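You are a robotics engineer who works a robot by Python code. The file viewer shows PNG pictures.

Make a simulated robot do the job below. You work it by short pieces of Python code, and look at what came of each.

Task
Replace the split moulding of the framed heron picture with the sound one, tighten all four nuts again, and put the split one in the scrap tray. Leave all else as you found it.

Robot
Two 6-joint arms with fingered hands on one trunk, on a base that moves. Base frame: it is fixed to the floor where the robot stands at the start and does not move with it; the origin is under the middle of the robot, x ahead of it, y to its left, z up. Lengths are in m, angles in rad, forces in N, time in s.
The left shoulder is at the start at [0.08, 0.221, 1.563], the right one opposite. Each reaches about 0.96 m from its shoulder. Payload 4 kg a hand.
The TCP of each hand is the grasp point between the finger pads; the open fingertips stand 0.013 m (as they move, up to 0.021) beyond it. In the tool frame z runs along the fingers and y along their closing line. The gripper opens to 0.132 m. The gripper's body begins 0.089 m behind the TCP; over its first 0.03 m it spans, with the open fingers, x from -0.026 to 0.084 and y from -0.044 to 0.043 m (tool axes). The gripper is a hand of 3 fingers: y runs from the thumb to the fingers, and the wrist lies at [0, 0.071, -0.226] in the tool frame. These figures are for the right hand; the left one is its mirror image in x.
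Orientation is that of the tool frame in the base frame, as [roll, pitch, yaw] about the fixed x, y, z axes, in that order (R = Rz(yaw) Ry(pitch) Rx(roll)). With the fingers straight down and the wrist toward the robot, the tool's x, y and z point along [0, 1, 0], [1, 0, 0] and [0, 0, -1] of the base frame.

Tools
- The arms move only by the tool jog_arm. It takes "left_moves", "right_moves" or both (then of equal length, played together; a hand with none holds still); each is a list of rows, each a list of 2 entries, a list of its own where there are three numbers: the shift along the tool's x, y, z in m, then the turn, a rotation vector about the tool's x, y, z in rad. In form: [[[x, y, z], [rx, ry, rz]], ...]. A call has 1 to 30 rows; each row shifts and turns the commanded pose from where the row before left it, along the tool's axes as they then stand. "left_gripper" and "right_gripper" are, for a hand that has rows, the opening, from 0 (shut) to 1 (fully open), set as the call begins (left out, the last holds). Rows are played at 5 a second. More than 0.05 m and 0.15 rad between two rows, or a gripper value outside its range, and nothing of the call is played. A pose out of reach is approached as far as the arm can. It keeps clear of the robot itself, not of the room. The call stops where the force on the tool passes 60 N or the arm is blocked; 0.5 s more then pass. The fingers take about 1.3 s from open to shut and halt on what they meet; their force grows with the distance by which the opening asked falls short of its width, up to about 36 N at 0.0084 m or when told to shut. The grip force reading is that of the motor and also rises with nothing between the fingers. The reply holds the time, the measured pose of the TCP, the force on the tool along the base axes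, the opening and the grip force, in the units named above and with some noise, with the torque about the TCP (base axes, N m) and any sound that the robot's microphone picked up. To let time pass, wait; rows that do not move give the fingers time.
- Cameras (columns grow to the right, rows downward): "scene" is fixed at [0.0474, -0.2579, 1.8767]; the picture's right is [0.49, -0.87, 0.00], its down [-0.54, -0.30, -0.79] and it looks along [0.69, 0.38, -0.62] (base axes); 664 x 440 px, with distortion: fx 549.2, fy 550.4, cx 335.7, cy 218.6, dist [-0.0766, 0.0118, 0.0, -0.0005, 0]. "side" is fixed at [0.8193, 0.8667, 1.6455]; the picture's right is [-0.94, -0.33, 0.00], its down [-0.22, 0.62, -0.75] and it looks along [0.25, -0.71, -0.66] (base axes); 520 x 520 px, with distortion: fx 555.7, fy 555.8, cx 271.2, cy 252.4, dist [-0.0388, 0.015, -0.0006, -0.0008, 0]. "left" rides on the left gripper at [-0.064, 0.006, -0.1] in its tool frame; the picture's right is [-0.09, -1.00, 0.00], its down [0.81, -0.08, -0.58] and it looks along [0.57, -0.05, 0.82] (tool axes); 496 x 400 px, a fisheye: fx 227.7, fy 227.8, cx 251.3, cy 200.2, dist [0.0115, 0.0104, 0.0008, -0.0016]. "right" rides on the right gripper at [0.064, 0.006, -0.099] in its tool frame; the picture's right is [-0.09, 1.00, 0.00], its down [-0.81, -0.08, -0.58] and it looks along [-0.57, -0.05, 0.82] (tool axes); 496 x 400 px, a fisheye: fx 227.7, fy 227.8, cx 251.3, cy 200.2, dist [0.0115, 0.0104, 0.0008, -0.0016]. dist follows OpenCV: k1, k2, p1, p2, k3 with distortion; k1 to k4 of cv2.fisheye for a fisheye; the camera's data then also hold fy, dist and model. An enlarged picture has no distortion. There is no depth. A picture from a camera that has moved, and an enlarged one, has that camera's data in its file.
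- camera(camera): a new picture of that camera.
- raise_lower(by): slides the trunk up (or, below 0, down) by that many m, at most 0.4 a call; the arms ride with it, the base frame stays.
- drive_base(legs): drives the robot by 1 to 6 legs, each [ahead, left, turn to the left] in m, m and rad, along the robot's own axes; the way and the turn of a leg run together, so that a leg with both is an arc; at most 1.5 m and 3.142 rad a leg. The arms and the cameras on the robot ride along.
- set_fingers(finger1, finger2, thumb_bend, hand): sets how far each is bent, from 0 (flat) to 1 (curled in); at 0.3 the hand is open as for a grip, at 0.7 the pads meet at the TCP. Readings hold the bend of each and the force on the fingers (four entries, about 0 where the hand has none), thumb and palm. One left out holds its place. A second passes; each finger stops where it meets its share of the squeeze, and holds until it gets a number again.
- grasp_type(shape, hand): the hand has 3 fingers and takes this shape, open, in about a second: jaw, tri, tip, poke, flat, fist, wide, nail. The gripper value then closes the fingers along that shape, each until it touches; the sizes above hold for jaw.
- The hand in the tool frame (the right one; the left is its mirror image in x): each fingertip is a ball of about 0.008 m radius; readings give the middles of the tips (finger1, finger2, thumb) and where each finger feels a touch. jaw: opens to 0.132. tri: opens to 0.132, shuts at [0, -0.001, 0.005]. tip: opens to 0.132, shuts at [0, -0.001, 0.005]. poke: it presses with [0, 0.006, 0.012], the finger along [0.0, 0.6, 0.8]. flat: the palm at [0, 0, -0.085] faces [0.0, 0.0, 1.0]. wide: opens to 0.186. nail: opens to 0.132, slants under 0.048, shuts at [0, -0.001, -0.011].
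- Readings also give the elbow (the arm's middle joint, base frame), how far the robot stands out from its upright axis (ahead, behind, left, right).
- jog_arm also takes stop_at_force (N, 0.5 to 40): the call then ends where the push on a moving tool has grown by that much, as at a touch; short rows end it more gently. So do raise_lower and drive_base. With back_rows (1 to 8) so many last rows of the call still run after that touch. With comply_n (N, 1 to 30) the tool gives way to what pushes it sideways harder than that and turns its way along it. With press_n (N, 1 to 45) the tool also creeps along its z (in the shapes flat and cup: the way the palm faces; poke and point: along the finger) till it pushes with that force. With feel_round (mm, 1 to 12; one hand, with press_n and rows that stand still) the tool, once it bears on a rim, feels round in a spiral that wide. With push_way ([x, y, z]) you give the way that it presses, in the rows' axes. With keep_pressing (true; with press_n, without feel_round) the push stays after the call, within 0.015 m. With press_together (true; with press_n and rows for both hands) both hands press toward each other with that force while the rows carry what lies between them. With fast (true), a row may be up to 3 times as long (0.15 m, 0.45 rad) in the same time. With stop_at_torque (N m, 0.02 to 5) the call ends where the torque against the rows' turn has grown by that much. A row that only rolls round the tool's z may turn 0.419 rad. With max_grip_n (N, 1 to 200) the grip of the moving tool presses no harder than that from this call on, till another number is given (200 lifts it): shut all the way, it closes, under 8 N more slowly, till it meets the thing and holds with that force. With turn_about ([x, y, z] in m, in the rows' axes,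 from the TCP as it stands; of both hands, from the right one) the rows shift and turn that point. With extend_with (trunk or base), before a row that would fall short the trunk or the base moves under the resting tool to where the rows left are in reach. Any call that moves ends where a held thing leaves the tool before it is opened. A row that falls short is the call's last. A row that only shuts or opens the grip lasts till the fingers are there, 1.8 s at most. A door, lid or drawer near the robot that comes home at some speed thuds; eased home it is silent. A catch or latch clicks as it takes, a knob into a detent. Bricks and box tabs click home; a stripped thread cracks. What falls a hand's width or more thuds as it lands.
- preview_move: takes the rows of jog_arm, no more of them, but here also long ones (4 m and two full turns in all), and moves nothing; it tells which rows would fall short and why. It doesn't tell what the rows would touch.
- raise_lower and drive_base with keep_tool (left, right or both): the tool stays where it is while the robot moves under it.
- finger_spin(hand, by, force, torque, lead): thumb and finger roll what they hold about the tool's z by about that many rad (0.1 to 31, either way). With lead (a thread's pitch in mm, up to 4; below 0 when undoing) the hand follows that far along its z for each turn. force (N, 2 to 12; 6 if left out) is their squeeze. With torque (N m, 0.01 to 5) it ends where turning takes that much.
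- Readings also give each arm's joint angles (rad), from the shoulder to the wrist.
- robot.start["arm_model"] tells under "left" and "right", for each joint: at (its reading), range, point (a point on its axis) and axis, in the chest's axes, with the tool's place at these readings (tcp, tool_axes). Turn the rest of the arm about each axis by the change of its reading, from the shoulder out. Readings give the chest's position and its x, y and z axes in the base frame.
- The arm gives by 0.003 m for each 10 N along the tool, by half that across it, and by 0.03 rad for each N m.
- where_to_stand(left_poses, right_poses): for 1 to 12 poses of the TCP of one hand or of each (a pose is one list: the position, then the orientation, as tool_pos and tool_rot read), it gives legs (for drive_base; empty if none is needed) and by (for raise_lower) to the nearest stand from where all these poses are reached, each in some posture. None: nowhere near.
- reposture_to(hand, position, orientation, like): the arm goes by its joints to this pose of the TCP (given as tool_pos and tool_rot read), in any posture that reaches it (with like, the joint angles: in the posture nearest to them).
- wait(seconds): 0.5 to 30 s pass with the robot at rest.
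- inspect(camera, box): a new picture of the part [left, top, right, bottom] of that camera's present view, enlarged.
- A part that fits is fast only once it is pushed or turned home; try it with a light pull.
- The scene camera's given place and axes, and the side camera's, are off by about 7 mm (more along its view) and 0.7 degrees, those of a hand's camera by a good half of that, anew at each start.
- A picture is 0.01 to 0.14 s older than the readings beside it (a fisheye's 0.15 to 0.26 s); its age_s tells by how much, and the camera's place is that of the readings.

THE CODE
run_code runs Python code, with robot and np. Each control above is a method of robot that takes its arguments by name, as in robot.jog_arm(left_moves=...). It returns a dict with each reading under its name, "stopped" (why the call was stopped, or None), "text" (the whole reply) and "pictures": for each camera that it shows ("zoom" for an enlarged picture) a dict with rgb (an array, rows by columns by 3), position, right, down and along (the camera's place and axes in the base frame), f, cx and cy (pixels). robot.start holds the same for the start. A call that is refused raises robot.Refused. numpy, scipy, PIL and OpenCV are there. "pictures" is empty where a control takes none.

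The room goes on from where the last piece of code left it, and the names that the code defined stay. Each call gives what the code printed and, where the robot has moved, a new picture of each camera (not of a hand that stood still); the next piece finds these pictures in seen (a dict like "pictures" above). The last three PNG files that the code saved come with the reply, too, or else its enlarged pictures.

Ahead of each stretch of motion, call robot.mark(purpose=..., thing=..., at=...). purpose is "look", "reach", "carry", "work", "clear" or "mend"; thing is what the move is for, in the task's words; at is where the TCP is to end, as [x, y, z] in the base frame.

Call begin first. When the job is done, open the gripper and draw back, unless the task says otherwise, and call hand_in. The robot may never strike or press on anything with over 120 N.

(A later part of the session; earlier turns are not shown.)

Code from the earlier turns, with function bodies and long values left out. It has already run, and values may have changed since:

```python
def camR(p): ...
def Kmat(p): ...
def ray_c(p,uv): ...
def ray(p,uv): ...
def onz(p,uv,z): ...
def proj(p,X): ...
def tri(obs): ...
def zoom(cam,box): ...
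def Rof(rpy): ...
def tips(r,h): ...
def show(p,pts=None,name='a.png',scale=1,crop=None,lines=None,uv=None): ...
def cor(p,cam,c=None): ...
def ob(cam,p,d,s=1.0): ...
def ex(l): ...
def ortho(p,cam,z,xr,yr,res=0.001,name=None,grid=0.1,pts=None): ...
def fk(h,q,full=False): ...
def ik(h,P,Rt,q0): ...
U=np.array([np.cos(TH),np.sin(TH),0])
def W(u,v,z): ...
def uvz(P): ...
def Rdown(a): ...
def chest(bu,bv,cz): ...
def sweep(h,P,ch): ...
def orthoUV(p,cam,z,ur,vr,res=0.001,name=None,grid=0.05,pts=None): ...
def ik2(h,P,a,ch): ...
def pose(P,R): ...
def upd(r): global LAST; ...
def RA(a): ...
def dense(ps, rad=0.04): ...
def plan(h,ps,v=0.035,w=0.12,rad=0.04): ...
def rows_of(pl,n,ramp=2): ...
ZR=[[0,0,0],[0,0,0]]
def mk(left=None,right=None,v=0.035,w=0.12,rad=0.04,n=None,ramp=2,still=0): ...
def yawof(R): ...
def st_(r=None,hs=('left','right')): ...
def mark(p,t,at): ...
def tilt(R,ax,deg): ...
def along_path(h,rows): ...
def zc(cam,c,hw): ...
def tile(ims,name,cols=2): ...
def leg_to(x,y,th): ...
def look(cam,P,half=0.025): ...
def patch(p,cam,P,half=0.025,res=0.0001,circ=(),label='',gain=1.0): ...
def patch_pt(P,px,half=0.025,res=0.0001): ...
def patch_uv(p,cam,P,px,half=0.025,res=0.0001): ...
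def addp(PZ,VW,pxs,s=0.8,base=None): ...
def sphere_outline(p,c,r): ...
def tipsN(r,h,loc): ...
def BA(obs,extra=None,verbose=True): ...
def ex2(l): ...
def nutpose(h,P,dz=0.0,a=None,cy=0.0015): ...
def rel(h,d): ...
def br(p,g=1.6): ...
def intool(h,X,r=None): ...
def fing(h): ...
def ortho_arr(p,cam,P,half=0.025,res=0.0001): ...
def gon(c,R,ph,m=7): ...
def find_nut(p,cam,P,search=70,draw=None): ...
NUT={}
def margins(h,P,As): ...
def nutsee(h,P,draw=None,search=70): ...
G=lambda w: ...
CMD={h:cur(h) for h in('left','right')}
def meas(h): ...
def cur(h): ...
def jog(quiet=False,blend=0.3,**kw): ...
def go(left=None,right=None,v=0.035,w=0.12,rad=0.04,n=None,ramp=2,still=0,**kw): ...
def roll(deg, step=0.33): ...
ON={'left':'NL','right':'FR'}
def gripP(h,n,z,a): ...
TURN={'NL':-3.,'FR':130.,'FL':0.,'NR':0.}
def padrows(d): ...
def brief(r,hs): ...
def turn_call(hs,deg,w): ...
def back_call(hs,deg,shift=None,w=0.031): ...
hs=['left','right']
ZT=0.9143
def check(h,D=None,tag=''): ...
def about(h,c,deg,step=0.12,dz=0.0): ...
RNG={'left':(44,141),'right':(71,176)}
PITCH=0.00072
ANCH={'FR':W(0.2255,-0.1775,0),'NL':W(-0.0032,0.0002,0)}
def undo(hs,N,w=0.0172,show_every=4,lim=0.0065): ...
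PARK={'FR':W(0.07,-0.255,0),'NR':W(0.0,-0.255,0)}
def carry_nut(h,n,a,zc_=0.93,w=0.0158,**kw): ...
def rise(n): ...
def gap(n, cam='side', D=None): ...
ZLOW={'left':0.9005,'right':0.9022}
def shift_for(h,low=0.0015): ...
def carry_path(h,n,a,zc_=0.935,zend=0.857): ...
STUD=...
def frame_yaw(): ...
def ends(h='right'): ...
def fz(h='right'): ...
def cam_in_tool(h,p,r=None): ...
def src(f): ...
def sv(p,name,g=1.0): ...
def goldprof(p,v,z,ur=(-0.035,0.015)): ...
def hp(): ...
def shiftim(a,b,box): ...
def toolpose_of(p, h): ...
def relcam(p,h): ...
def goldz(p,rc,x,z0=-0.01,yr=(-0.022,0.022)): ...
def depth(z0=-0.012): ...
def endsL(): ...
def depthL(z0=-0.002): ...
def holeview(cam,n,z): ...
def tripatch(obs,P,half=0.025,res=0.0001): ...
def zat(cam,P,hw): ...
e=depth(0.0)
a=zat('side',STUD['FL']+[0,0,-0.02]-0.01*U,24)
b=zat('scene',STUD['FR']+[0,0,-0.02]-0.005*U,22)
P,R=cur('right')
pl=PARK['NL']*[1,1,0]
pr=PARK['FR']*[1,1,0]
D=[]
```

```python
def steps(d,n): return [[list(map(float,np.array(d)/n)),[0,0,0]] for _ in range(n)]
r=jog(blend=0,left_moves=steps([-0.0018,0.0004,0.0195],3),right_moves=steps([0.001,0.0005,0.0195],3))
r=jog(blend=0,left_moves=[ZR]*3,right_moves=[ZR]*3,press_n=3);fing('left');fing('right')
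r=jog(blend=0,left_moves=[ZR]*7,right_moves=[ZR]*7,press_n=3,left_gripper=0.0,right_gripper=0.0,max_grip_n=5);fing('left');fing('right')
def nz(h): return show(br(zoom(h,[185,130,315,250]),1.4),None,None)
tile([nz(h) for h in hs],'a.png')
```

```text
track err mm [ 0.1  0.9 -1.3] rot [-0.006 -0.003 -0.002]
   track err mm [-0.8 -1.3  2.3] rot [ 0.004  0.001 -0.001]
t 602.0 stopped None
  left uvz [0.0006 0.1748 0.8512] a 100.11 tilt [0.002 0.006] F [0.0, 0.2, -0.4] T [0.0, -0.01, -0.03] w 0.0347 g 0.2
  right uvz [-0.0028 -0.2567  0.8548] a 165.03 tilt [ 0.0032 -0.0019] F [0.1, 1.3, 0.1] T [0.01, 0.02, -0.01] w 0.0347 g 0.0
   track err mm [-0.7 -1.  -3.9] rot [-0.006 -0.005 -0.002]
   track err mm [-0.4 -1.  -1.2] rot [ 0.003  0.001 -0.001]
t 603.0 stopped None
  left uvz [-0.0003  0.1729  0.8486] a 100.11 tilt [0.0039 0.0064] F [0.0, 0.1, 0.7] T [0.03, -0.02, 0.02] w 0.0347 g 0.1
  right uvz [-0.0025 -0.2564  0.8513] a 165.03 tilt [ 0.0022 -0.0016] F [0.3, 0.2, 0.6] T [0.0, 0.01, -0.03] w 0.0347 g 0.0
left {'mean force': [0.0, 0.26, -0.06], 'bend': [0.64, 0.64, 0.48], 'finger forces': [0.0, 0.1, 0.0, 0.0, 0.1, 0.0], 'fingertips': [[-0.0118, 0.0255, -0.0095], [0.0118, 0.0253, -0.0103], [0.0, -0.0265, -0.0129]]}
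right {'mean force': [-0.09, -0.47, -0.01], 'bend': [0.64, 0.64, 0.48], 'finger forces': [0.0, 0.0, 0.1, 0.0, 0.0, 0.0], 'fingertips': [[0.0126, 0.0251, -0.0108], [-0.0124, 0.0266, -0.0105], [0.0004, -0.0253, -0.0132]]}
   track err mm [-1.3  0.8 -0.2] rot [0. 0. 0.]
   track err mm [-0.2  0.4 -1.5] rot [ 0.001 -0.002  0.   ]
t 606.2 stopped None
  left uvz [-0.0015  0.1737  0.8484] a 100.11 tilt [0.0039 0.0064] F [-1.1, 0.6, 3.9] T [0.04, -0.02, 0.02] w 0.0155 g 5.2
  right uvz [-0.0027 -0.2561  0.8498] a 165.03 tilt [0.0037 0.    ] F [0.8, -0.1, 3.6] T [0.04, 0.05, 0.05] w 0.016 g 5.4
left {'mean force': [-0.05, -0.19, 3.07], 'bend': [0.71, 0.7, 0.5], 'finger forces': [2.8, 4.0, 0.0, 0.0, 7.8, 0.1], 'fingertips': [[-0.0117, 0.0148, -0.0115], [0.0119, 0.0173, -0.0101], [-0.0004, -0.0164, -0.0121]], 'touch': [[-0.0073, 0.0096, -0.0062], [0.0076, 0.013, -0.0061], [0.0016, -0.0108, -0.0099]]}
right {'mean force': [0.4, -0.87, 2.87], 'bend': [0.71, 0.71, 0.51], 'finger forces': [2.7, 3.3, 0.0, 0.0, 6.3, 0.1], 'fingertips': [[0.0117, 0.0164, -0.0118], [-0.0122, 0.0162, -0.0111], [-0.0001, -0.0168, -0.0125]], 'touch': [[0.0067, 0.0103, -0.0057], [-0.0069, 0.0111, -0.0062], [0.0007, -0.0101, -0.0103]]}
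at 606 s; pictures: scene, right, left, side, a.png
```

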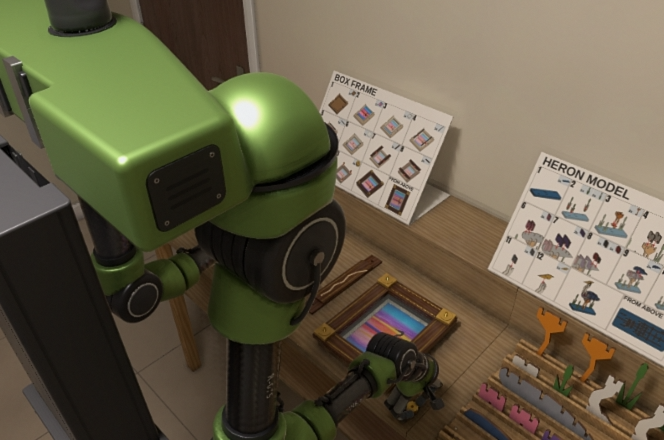

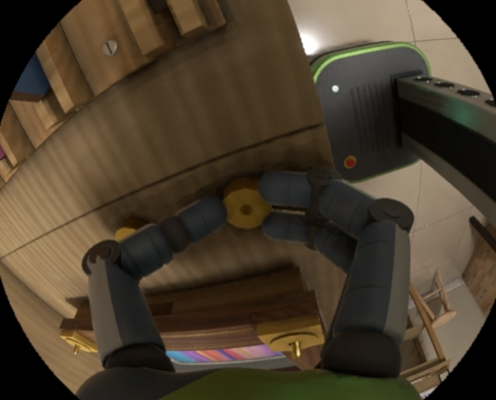

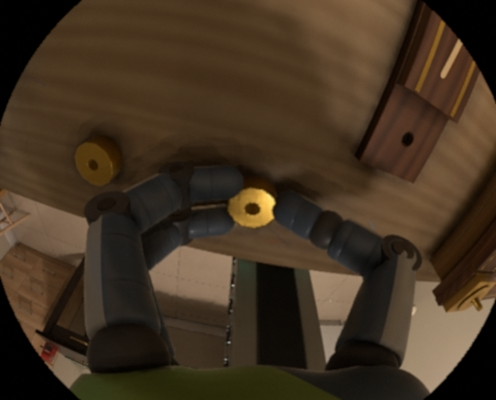

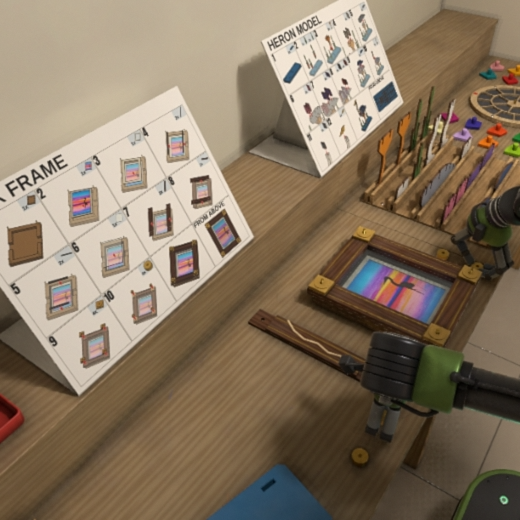

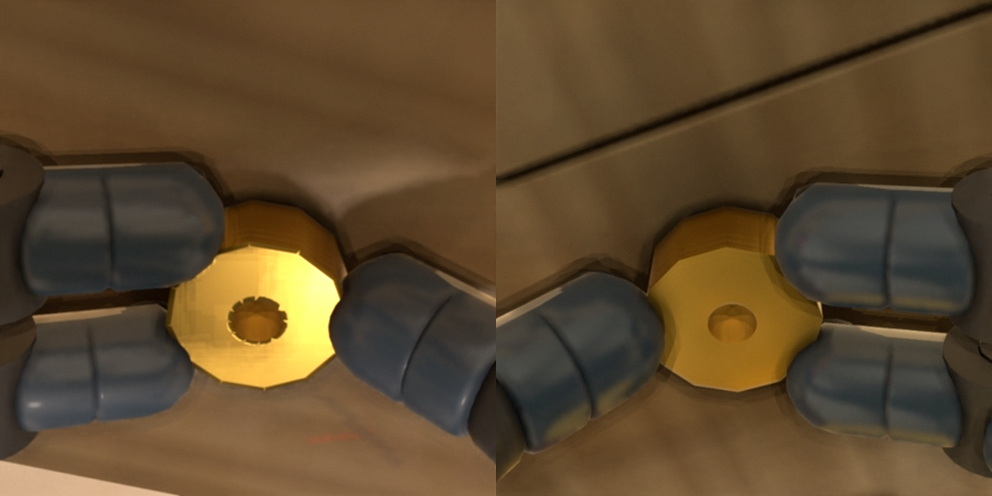

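```python
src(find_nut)
def innut(h,D=None,zt=-0.0125):
    P,R=meas(h);X0=P+R@np.array([0,0.001,zt]);p=look(h,X0,0.03);X,R_,ph,s=find_nut(p,h,X0,45,D)
    o=np.array(cor(p,h)['position']);Xs=o+(X-o)*0.01255/R_
    pr=dict(p);Pp=np.array(p['position'])-R@(np.array([0.064,0.006,-0.099]) if h=='right' else np.array([-0.064,0.006,-0.1]))
    print('  ',h,'R %.2f s %.2f ph %.1f'%(R_*1e3,s,ph),'in tool (flat)',np.round(R.T@(X-Pp)*1e3,1),'(scaled)',np.round(R.T@(Xs-Pp)*1e3,1))
    return p
D=[];N0=[nz(h) for h in hs];[innut(h,D) for h in hs]
mark('carry','nuts',STUD['NL']*[1,1,0]+[0,0,0.903])
up=[[[0,0,-0.004],[0,0,0]]]*2+[ZR]*4
r=jog(blend=0,left_moves=up,right_moves=up);fing('left');fing('right');[innut(h,D) for h in hs]
tile(N0+[nz(h) for h in hs],'a.png');tile(D,'b.png',4)
```

```text
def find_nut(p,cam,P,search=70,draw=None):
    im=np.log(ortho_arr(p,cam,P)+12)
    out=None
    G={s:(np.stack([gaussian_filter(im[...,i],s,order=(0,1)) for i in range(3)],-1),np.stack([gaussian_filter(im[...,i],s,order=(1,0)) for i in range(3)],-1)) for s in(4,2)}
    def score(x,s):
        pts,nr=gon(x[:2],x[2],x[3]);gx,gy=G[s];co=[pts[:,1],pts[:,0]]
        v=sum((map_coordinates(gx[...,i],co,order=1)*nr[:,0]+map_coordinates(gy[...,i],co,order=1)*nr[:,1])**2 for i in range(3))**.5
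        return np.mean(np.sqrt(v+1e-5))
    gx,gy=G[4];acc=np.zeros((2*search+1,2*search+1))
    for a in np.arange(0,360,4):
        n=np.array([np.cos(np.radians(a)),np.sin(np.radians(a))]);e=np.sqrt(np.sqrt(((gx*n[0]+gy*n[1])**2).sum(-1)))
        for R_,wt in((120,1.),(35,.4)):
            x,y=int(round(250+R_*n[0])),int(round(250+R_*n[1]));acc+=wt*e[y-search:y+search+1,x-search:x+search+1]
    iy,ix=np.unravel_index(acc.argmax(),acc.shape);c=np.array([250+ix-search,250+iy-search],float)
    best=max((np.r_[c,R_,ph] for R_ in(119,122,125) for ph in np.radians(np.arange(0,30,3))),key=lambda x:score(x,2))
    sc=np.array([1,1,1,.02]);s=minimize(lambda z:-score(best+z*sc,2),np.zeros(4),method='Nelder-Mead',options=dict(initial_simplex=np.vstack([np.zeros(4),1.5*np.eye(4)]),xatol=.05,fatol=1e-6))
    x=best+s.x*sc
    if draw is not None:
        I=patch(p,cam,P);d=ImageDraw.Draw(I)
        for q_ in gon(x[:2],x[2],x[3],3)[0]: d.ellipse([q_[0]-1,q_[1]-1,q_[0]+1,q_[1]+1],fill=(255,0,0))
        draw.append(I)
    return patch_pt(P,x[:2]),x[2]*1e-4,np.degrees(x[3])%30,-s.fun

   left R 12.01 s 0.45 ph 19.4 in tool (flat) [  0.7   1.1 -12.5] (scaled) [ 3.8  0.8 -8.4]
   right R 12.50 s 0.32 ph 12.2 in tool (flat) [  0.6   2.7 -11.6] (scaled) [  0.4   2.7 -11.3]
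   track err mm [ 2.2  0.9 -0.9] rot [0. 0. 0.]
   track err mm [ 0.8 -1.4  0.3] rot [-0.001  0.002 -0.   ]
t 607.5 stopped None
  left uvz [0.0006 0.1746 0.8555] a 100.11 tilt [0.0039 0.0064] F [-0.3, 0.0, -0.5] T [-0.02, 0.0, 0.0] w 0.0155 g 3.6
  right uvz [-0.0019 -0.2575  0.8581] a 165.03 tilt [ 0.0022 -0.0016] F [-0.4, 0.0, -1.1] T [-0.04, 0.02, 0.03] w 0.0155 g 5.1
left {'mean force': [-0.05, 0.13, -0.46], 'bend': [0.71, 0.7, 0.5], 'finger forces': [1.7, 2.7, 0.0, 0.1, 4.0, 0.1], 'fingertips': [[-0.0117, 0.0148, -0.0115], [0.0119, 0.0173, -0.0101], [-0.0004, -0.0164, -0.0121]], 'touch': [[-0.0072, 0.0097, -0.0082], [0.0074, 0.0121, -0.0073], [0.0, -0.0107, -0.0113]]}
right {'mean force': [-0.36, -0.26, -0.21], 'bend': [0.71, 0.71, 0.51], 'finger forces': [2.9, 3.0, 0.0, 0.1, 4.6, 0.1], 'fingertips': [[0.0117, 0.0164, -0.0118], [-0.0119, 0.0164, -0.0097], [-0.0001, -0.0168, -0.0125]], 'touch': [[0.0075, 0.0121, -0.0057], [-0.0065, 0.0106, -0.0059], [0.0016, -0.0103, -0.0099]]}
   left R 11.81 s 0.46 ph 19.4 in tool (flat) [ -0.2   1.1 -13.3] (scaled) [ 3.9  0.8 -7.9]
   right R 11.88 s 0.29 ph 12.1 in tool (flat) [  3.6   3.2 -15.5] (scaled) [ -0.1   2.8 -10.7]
at 608 s; pictures: scene, right, left, side, a.png, b.png
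```

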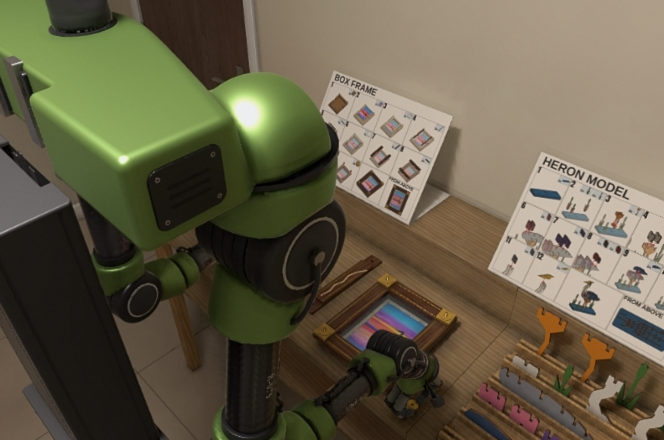

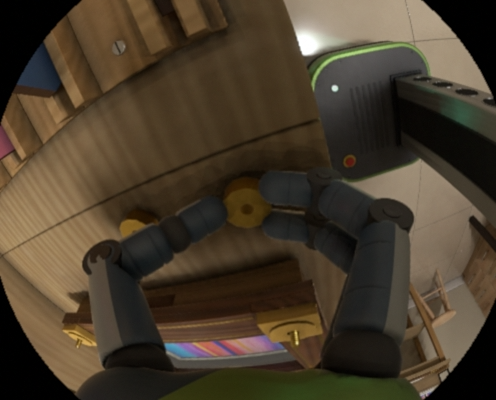

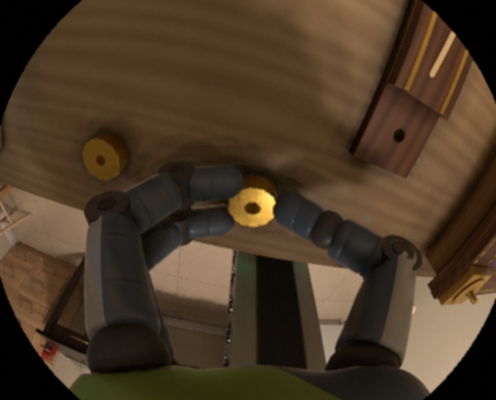

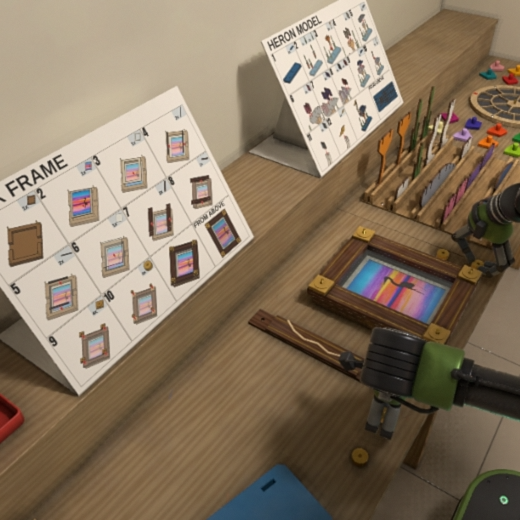

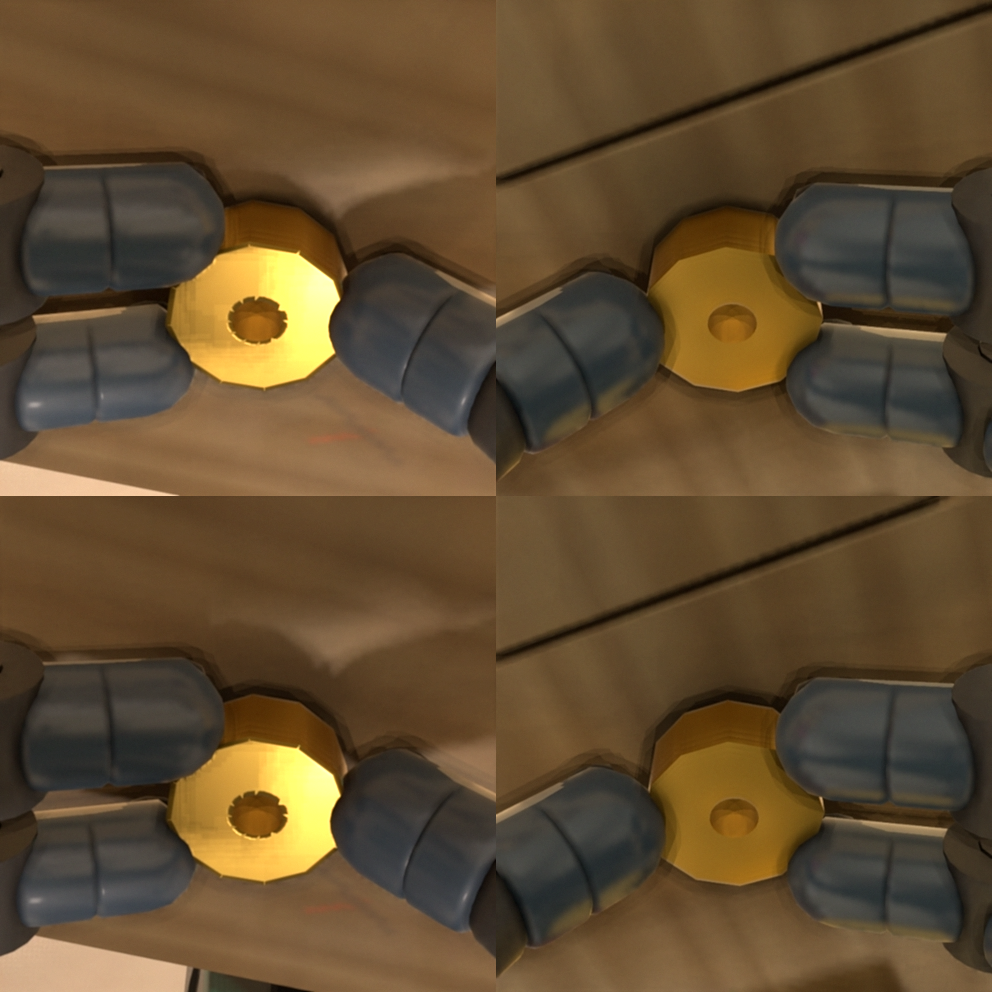

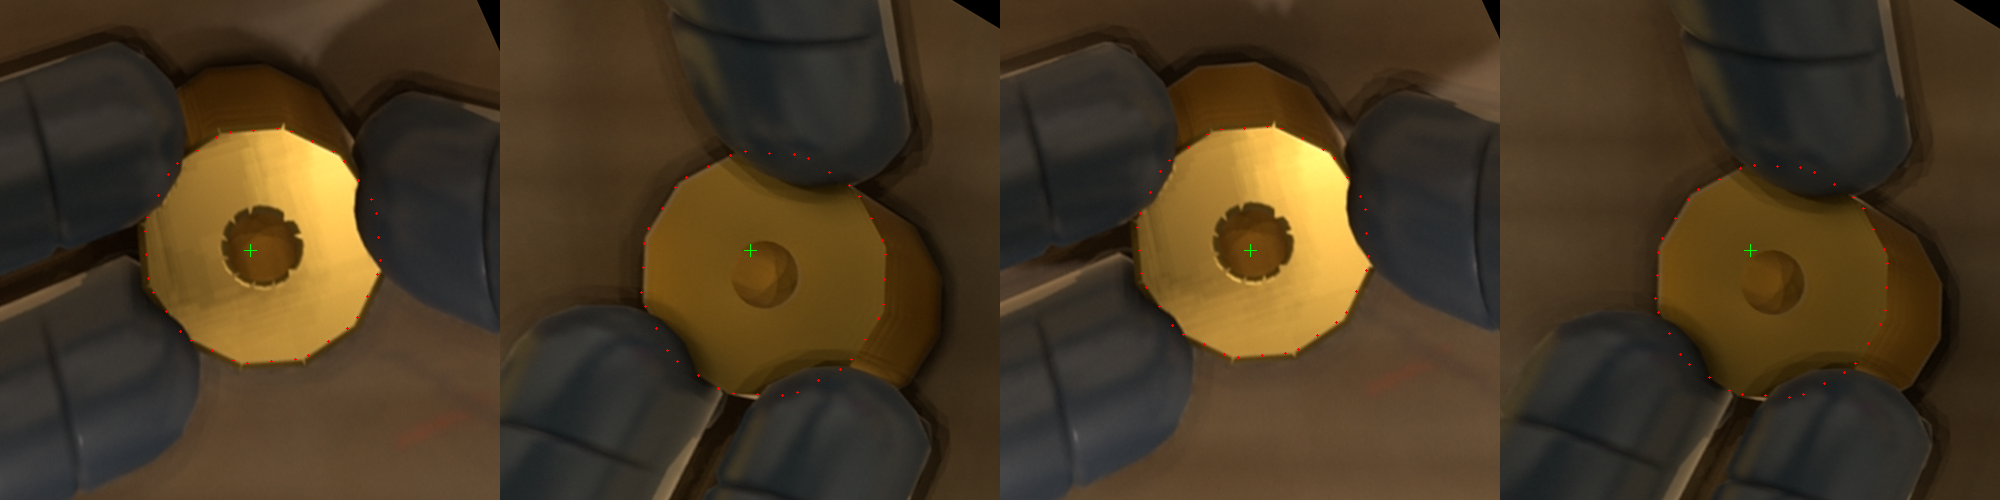

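```python
OFF={'left':np.array([0.0003,0.0011,0]),'right':np.array([0.0003,0.0016,0])}
def over(h,n,a,z): return STUD[n]*[1,1,0]+[0,0,z]-RA(a)@OFF[h]
ON={'left':'NL','right':'FR'};RNG={'left':(44,141),'right':(71,176)}
Pl,Rl=cur('left');Pr,Rr=cur('right')
r=go(left=[(Pl*[1,1,0]+[0,0,0.94],RA(104)),(over('left','NL',141,0.937),RA(141))],right=[(Pr*[1,1,0]+[0,0,0.945],RA(165)),(over('right','FR',176,0.937),RA(176))],v=0.025,rad=0.03,ramp=3,still=2,blend=0);fing('left');fing('right')
D=[]
for h in hs:
    n=ON[h];p=look(h,STUD[n]+[0,0,0.015],0.03)
    D+=[patch(p,h,STUD[n],circ=(0.0019,),label=n+' stud',gain=1.3),patch(p,h,STUD[n]*[1,1,0]+[0,0,0.937+0.0122],circ=(0.0033,0.0125),label=n+' nut',gain=1.3)]
    for cam in (('side',) if h=='left' else ('scene',)):
        p=look(cam,STUD[n]+[0,0,0.015],0.04);D.append(patch(p,cam,STUD[n]*[1,1,0]+[0,0,0.937+0.0122],circ=(0.0033,0.0125),label=n+' nut '+cam,gain=1.3))
tile(D,'a.png',3)
```

```text
track err mm [ 1.8  0.1 -1.1] rot [-0.001 -0.002  0.003]
   track err mm [ 0.4 -0.9 -1.9] rot [ 0.001 -0.001  0.   ]
t 611.3 stopped None
  left uvz [-0.0067  0.0015  0.9359] a 140.86 tilt [0.0008 0.0019] F [-0.5, -0.4, -0.5] T [0.0, 0.03, 0.0] w 0.0151 g 3.4
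  right uvz [ 0.224  -0.1754  0.9351] a 175.98 tilt [0.0007 0.001 ] F [-0.1, -0.8, -0.5] T [0.01, 0.02, 0.0] w 0.0155 g 5.0
left {'mean force': [0.22, -0.27, -0.85], 'bend': [0.71, 0.7, 0.5], 'finger forces': [2.3, 2.5, 0.0, 0.0, 3.9, 0.0], 'fingertips': [[-0.0117, 0.0148, -0.0115], [0.0119, 0.0173, -0.0101], [-0.0004, -0.0164, -0.0121]], 'touch': [[-0.0072, 0.009, -0.0062], [0.0076, 0.0114, -0.0078], [-0.0007, -0.01, -0.0121]]}
right {'mean force': [0.35, 0.01, -0.21], 'bend': [0.71, 0.71, 0.51], 'finger forces': [2.8, 2.8, 0.0, 0.0, 4.7, 0.0], 'fingertips': [[0.0117, 0.0164, -0.0118], [-0.0119, 0.0164, -0.0097], [-0.0001, -0.0168, -0.0125]], 'touch': [[0.0067, 0.012, -0.0057], [-0.0074, 0.0109, -0.006], [0.0007, -0.01, -0.0101]]}
at 611 s; pictures: scene, right, left, side, a.png
```

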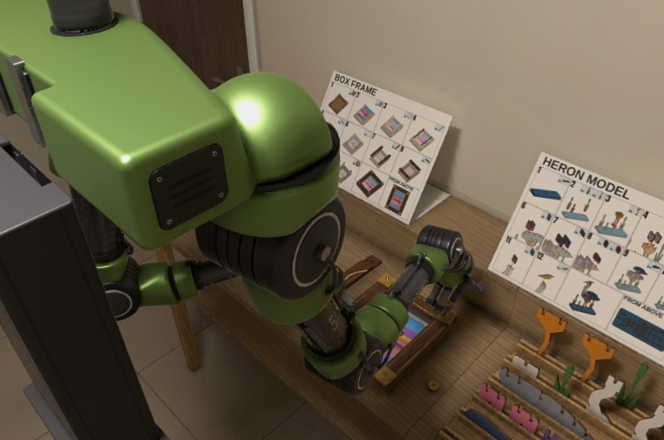

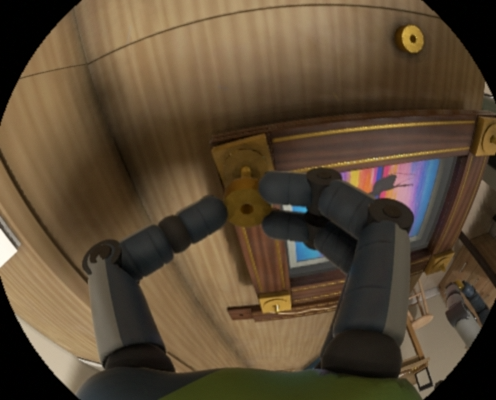

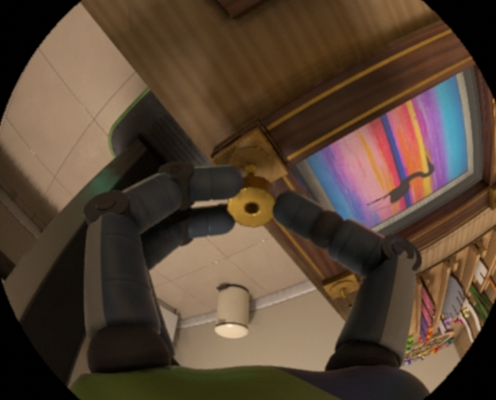

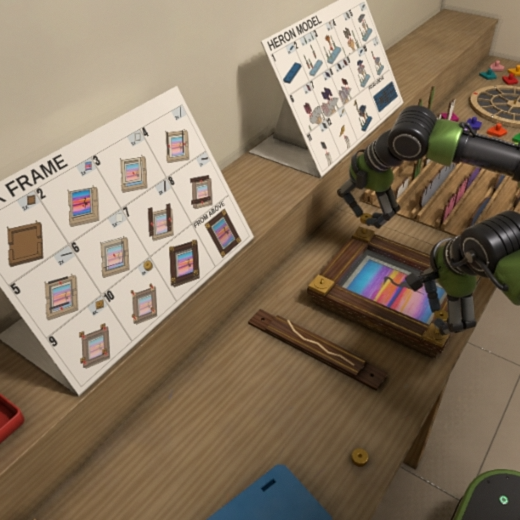

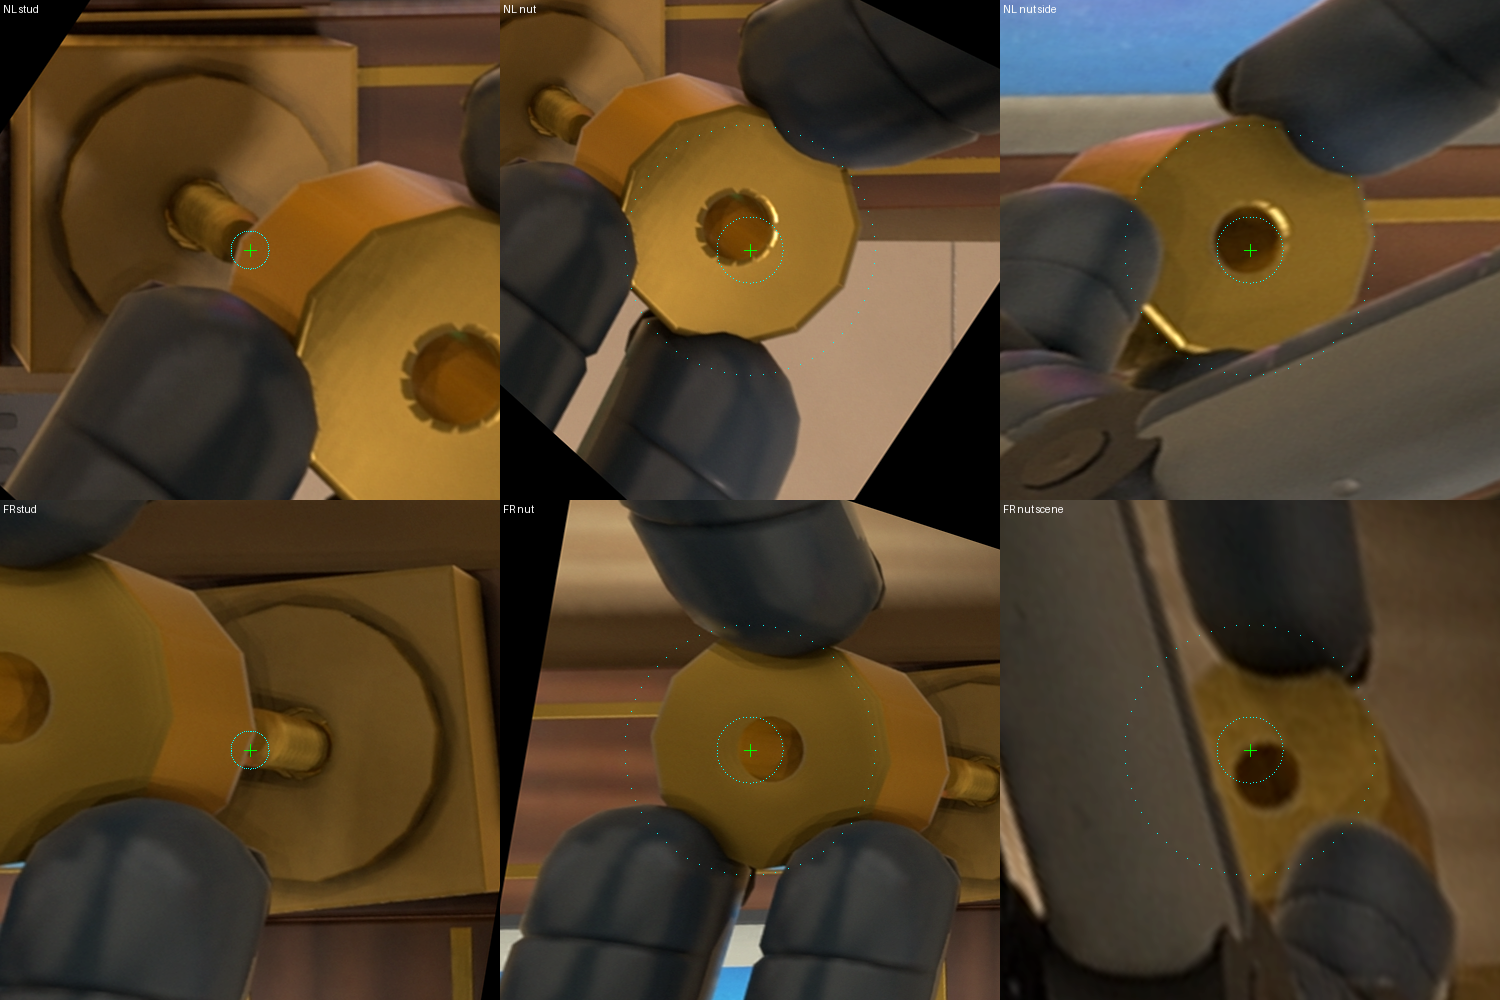

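```python
def holes(n,z,cams,gain=1.3):
    P=STUD[n]*[1,1,0]+[0,0,z];out={};D=[]
    for cam in cams:
        p=look(cam,P-[0,0,0.008],0.03);out[cam]=p;D.append(patch(p,cam,P,half=0.02,circ=(0.0033,0.0125),label='%s %s %.4f'%(n,cam,z),gain=gain))
    return P,out,D
PA,oA,DA=holes('NL',0.948,['left','side','right']);PB,oB,DB=holes('FR',0.9465,['right','side','scene'])
tile(DA+DB,'a.png',3)
```

```text
at 611 s; pictures: a.png
```

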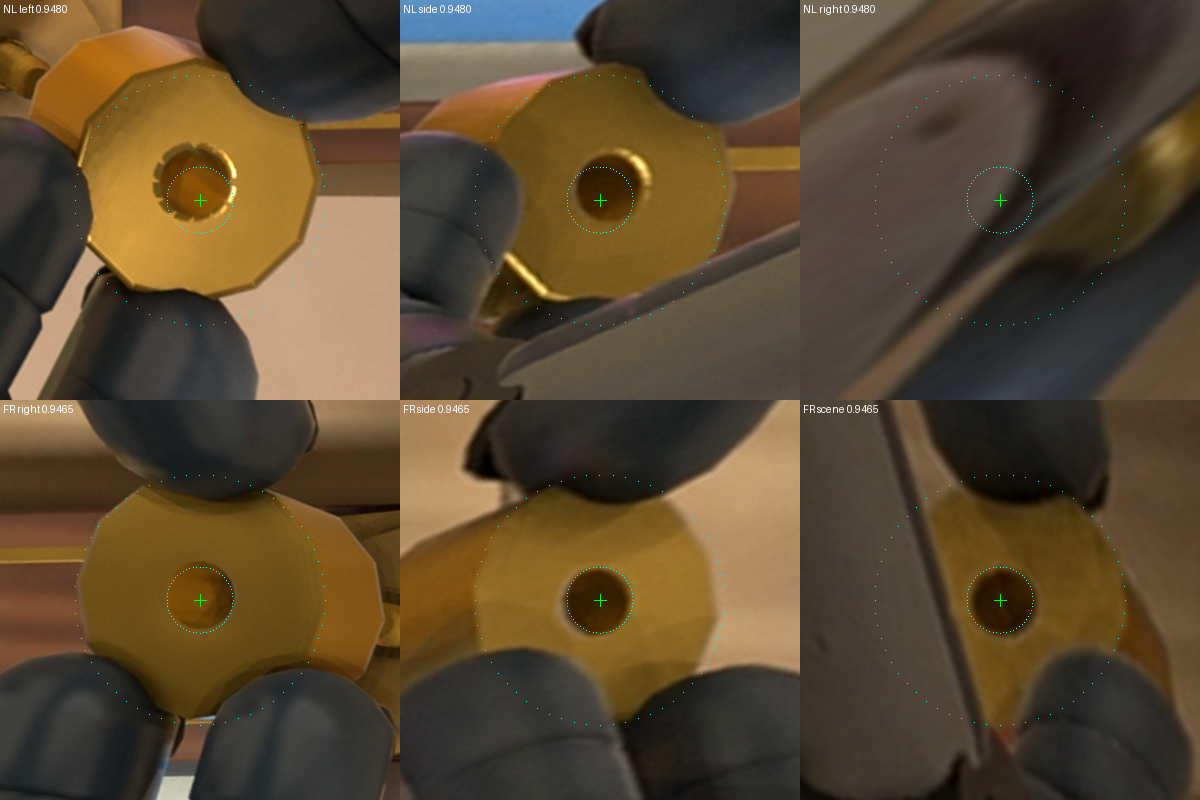

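```python
r=go(left=[rel('left',(-0.0013,0.0003,-0.0185))],right=[rel('right',(0,0,-0.0165))],n=4,ramp=1.5,still=2,blend=0)
PA,oA,DA=holes('NL',0.930,['left','side','scene']);PB,oB,DB=holes('FR',0.930,['right','side','scene'])
tile(DA+DB,'a.png',3)
```

```text
track err mm [ 0.8  0.5 -1.8] rot [-0.001 -0.     0.005]
   track err mm [ 1.5 -1.5 -1.8] rot [ 0.001 -0.001  0.   ]
t 612.8 stopped None
  left uvz [-0.009   0.0023  0.9167] a 140.74 tilt [-0.0005  0.0004] F [-0.6, -1.2, -0.4] T [-0.01, -0.03, -0.04] w 0.0151 g 3.3
  right uvz [ 0.2251 -0.1761  0.9187] a 175.98 tilt [0.0007 0.001 ] F [0.2, -0.2, -0.9] T [-0.01, 0.0, 0.0] w 0.0156 g 5.3
at 613 s; pictures: scene, right, left, side, a.png
```

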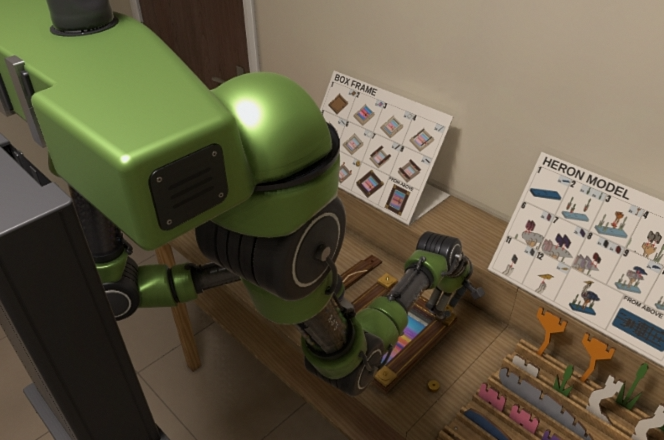

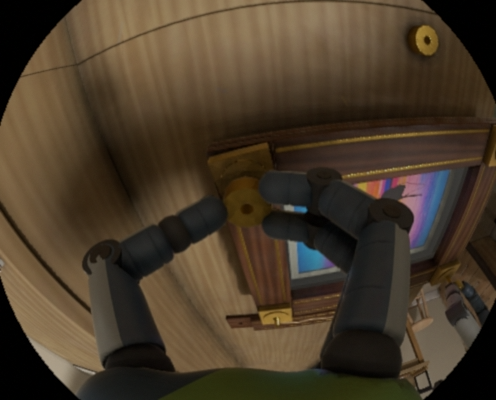

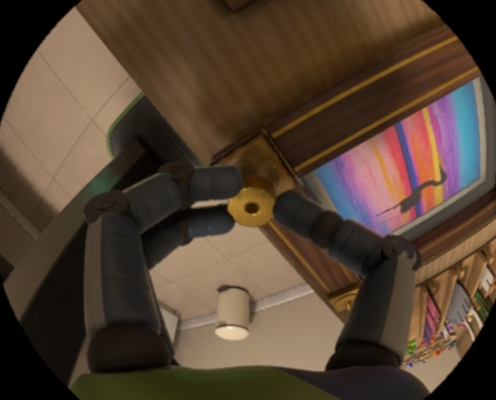

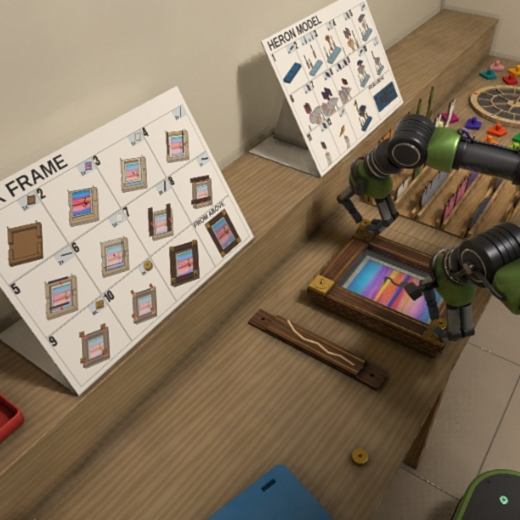

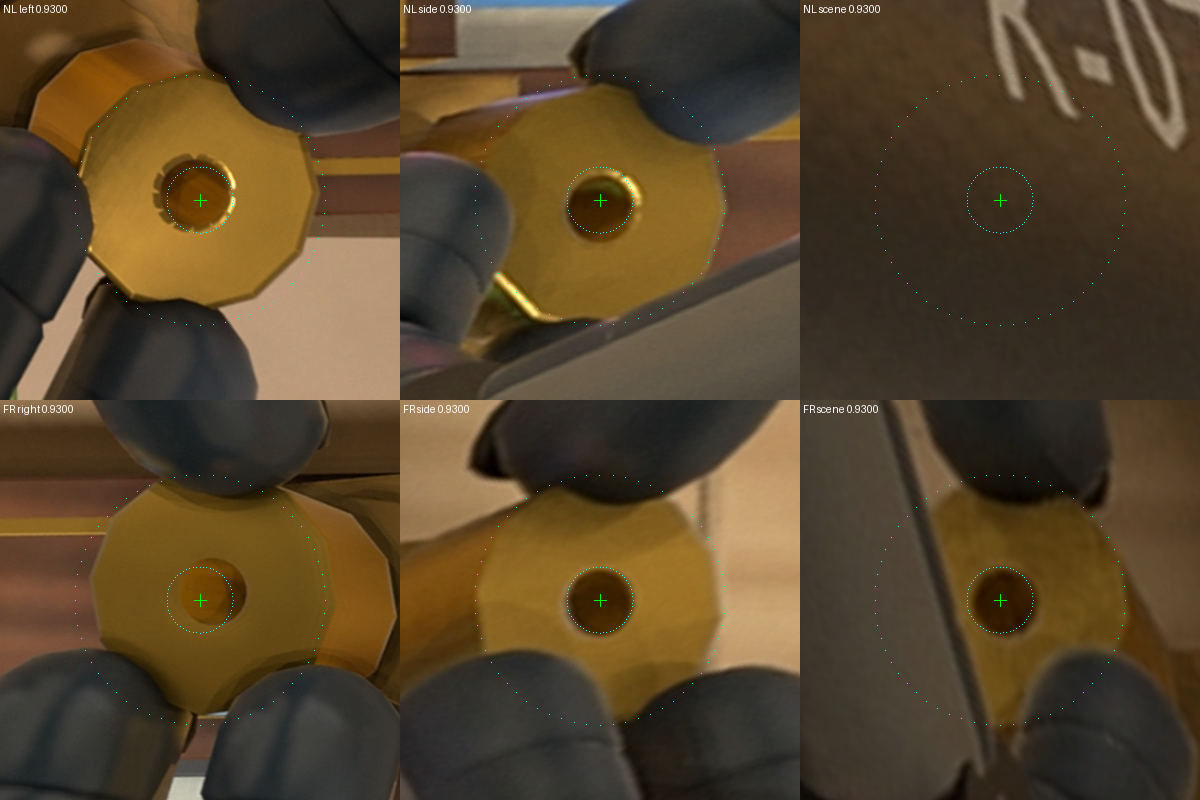

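```python
dn=[[[0,0,0.002],[0,0,0]]]*5+[[[0,0,0.001],[0,0,0]]]*3
r=jog(blend=0,left_moves=dn,right_moves=dn,stop_at_force=3);fing('left');fing('right')
PA,oA,DA=holes('NL',0.9177,['left','side']);PB,oB,DB=holes('FR',0.9177,['right','side','scene'])
tile(DA+[nz('left').resize((400,400))]+DB,'a.png',3)
```

```text
track err mm [ 1.6 -1.   0.5] rot [-0.003 -0.     0.005]
   track err mm [ 0.7 -0.8 -0.3] rot [ 0.001 -0.001  0.   ]
t 615.0 stopped stopped in row 8 (right hand): the force on the tool changed by as much as was asked; the commanded pose now lies on the row's line, as far along as the tool got
  left uvz [-0.0083  0.0007  0.906 ] a 140.74 tilt [-0.002   0.0016] F [2.1, 0.1, -2.1] T [0.01, 0.04, -0.04] w 0.015 g 3.7
  right uvz [ 0.2243 -0.1753  0.9072] a 175.98 tilt [0.0007 0.001 ] F [0.5, 1.0, 0.3] T [-0.02, -0.01, -0.01] w 0.016 g 4.7
left {'bend': [0.72, 0.7, 0.5], 'finger forces': [2.2, 2.3, 0.1, 0.2, 4.5, 0.0], 'fingertips': [[-0.0117, 0.0139, -0.011], [0.0117, 0.0166, -0.0099], [-0.0001, -0.0177, -0.0105]], 'touch': [[-0.0078, 0.0085, -0.0071], [0.0071, 0.0113, -0.0058], [0.0, -0.0113, -0.011]]}
right {'bend': [0.71, 0.71, 0.51], 'finger forces': [3.5, 3.3, 0.0, 0.0, 5.6, 0.0], 'fingertips': [[0.0118, 0.0161, -0.0121], [-0.0116, 0.0156, -0.0115], [0.0005, -0.0165, -0.0112]], 'touch': [[0.0067, 0.011, -0.0058], [-0.0074, 0.0112, -0.0047], [0.001, -0.0097, -0.0103]]}
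at 615 s; pictures: scene, right, left, side, a.png
```

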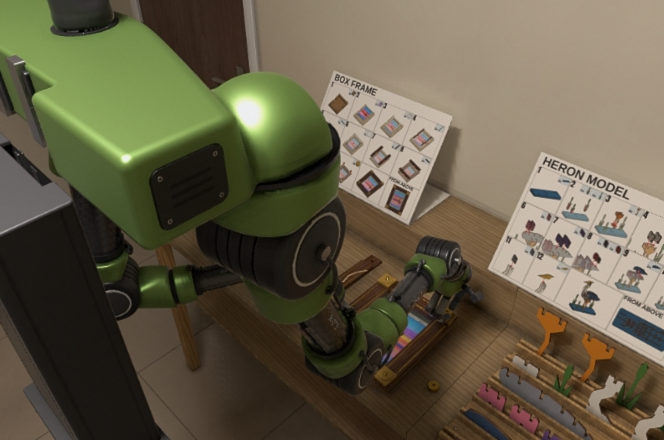

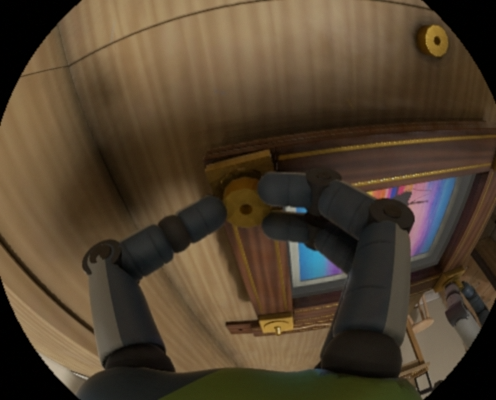

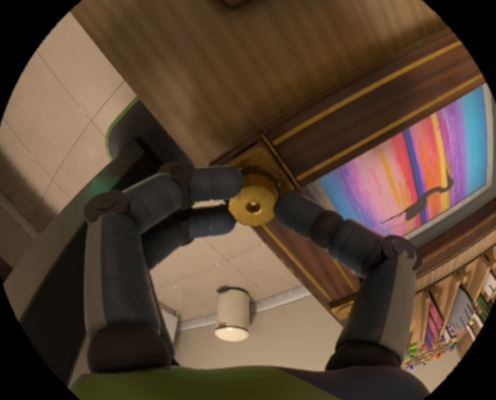

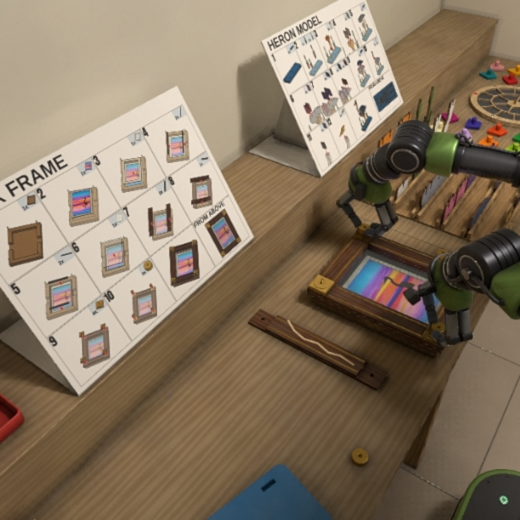

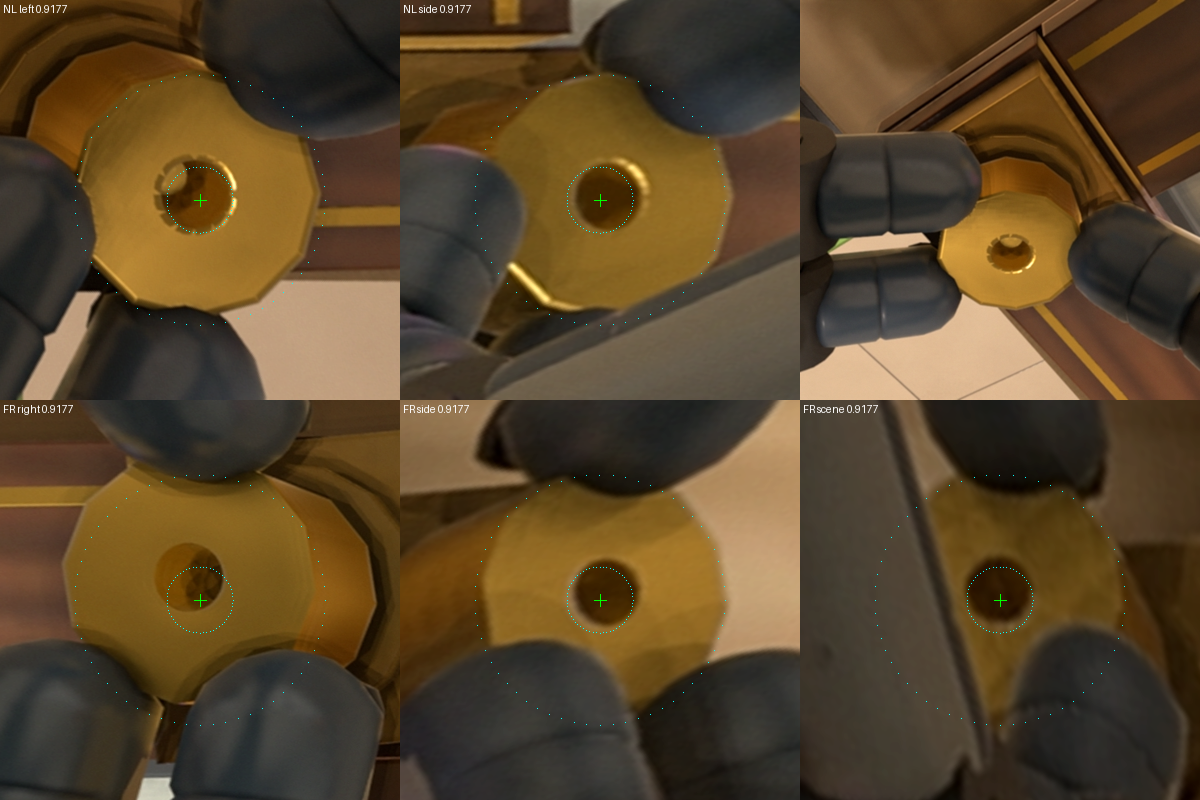

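```python
CMD['left']=(W(-0.0099,0.0017,0.906),RA(141));CMD['right']=(W(0.2236,-0.1745,0.9078),RA(176))
TURN['NL']=1480.;TURN['FR']=1480.
for h in hs:
    n=ON[h];ANCH[n]=STUD[n]*[1,1,0]-RA(np.mean(RNG[h]))@OFF[h]*0.8;NUT[n]=STUD[n]*[1,1,0]+[0,0,0.9177]
mark('work','nuts',CMD['left'][0])
dg={h:RNG[h][1]-RNG[h][0] for h in hs}
kw=padrows({'left':about('left',OFF['left'],-dg['left'],0.135,dz=-0.0015),'right':about('right',OFF['right'],-dg['right'],0.145,dz=-0.002)})
r=jog(blend=0,**kw);fing('left');fing('right')
for h in hs: TURN[ON[h]]-=dg[h]
D=[nz(h) for h in hs]
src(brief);print(PITCH)
tile(D,'a.png')
```

```text
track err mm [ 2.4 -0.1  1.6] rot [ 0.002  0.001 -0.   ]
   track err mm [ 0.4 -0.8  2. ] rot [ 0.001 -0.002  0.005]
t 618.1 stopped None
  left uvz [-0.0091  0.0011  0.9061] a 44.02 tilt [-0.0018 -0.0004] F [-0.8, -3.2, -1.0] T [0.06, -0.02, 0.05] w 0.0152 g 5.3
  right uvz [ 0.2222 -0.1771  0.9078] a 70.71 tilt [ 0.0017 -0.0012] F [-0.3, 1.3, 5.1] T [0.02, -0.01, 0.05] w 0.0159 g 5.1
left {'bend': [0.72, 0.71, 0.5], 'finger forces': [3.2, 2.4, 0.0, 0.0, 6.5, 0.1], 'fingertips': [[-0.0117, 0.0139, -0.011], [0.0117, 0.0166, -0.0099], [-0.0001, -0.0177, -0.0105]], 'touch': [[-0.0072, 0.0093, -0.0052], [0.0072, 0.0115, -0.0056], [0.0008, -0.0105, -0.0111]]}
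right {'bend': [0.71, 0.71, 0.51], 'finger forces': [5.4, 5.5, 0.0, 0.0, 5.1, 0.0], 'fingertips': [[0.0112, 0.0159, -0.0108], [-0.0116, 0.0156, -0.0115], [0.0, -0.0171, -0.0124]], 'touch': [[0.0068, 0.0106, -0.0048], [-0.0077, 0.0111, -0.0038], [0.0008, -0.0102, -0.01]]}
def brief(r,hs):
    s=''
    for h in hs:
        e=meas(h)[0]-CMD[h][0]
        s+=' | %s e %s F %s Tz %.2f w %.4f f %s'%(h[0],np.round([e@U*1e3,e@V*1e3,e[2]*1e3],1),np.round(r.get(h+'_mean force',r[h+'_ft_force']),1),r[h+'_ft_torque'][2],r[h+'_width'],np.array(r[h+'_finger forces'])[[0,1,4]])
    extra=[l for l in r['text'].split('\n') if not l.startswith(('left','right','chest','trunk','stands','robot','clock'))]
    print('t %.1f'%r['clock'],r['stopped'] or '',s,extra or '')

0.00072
at 618 s; pictures: scene, right, left, side, a.png
```

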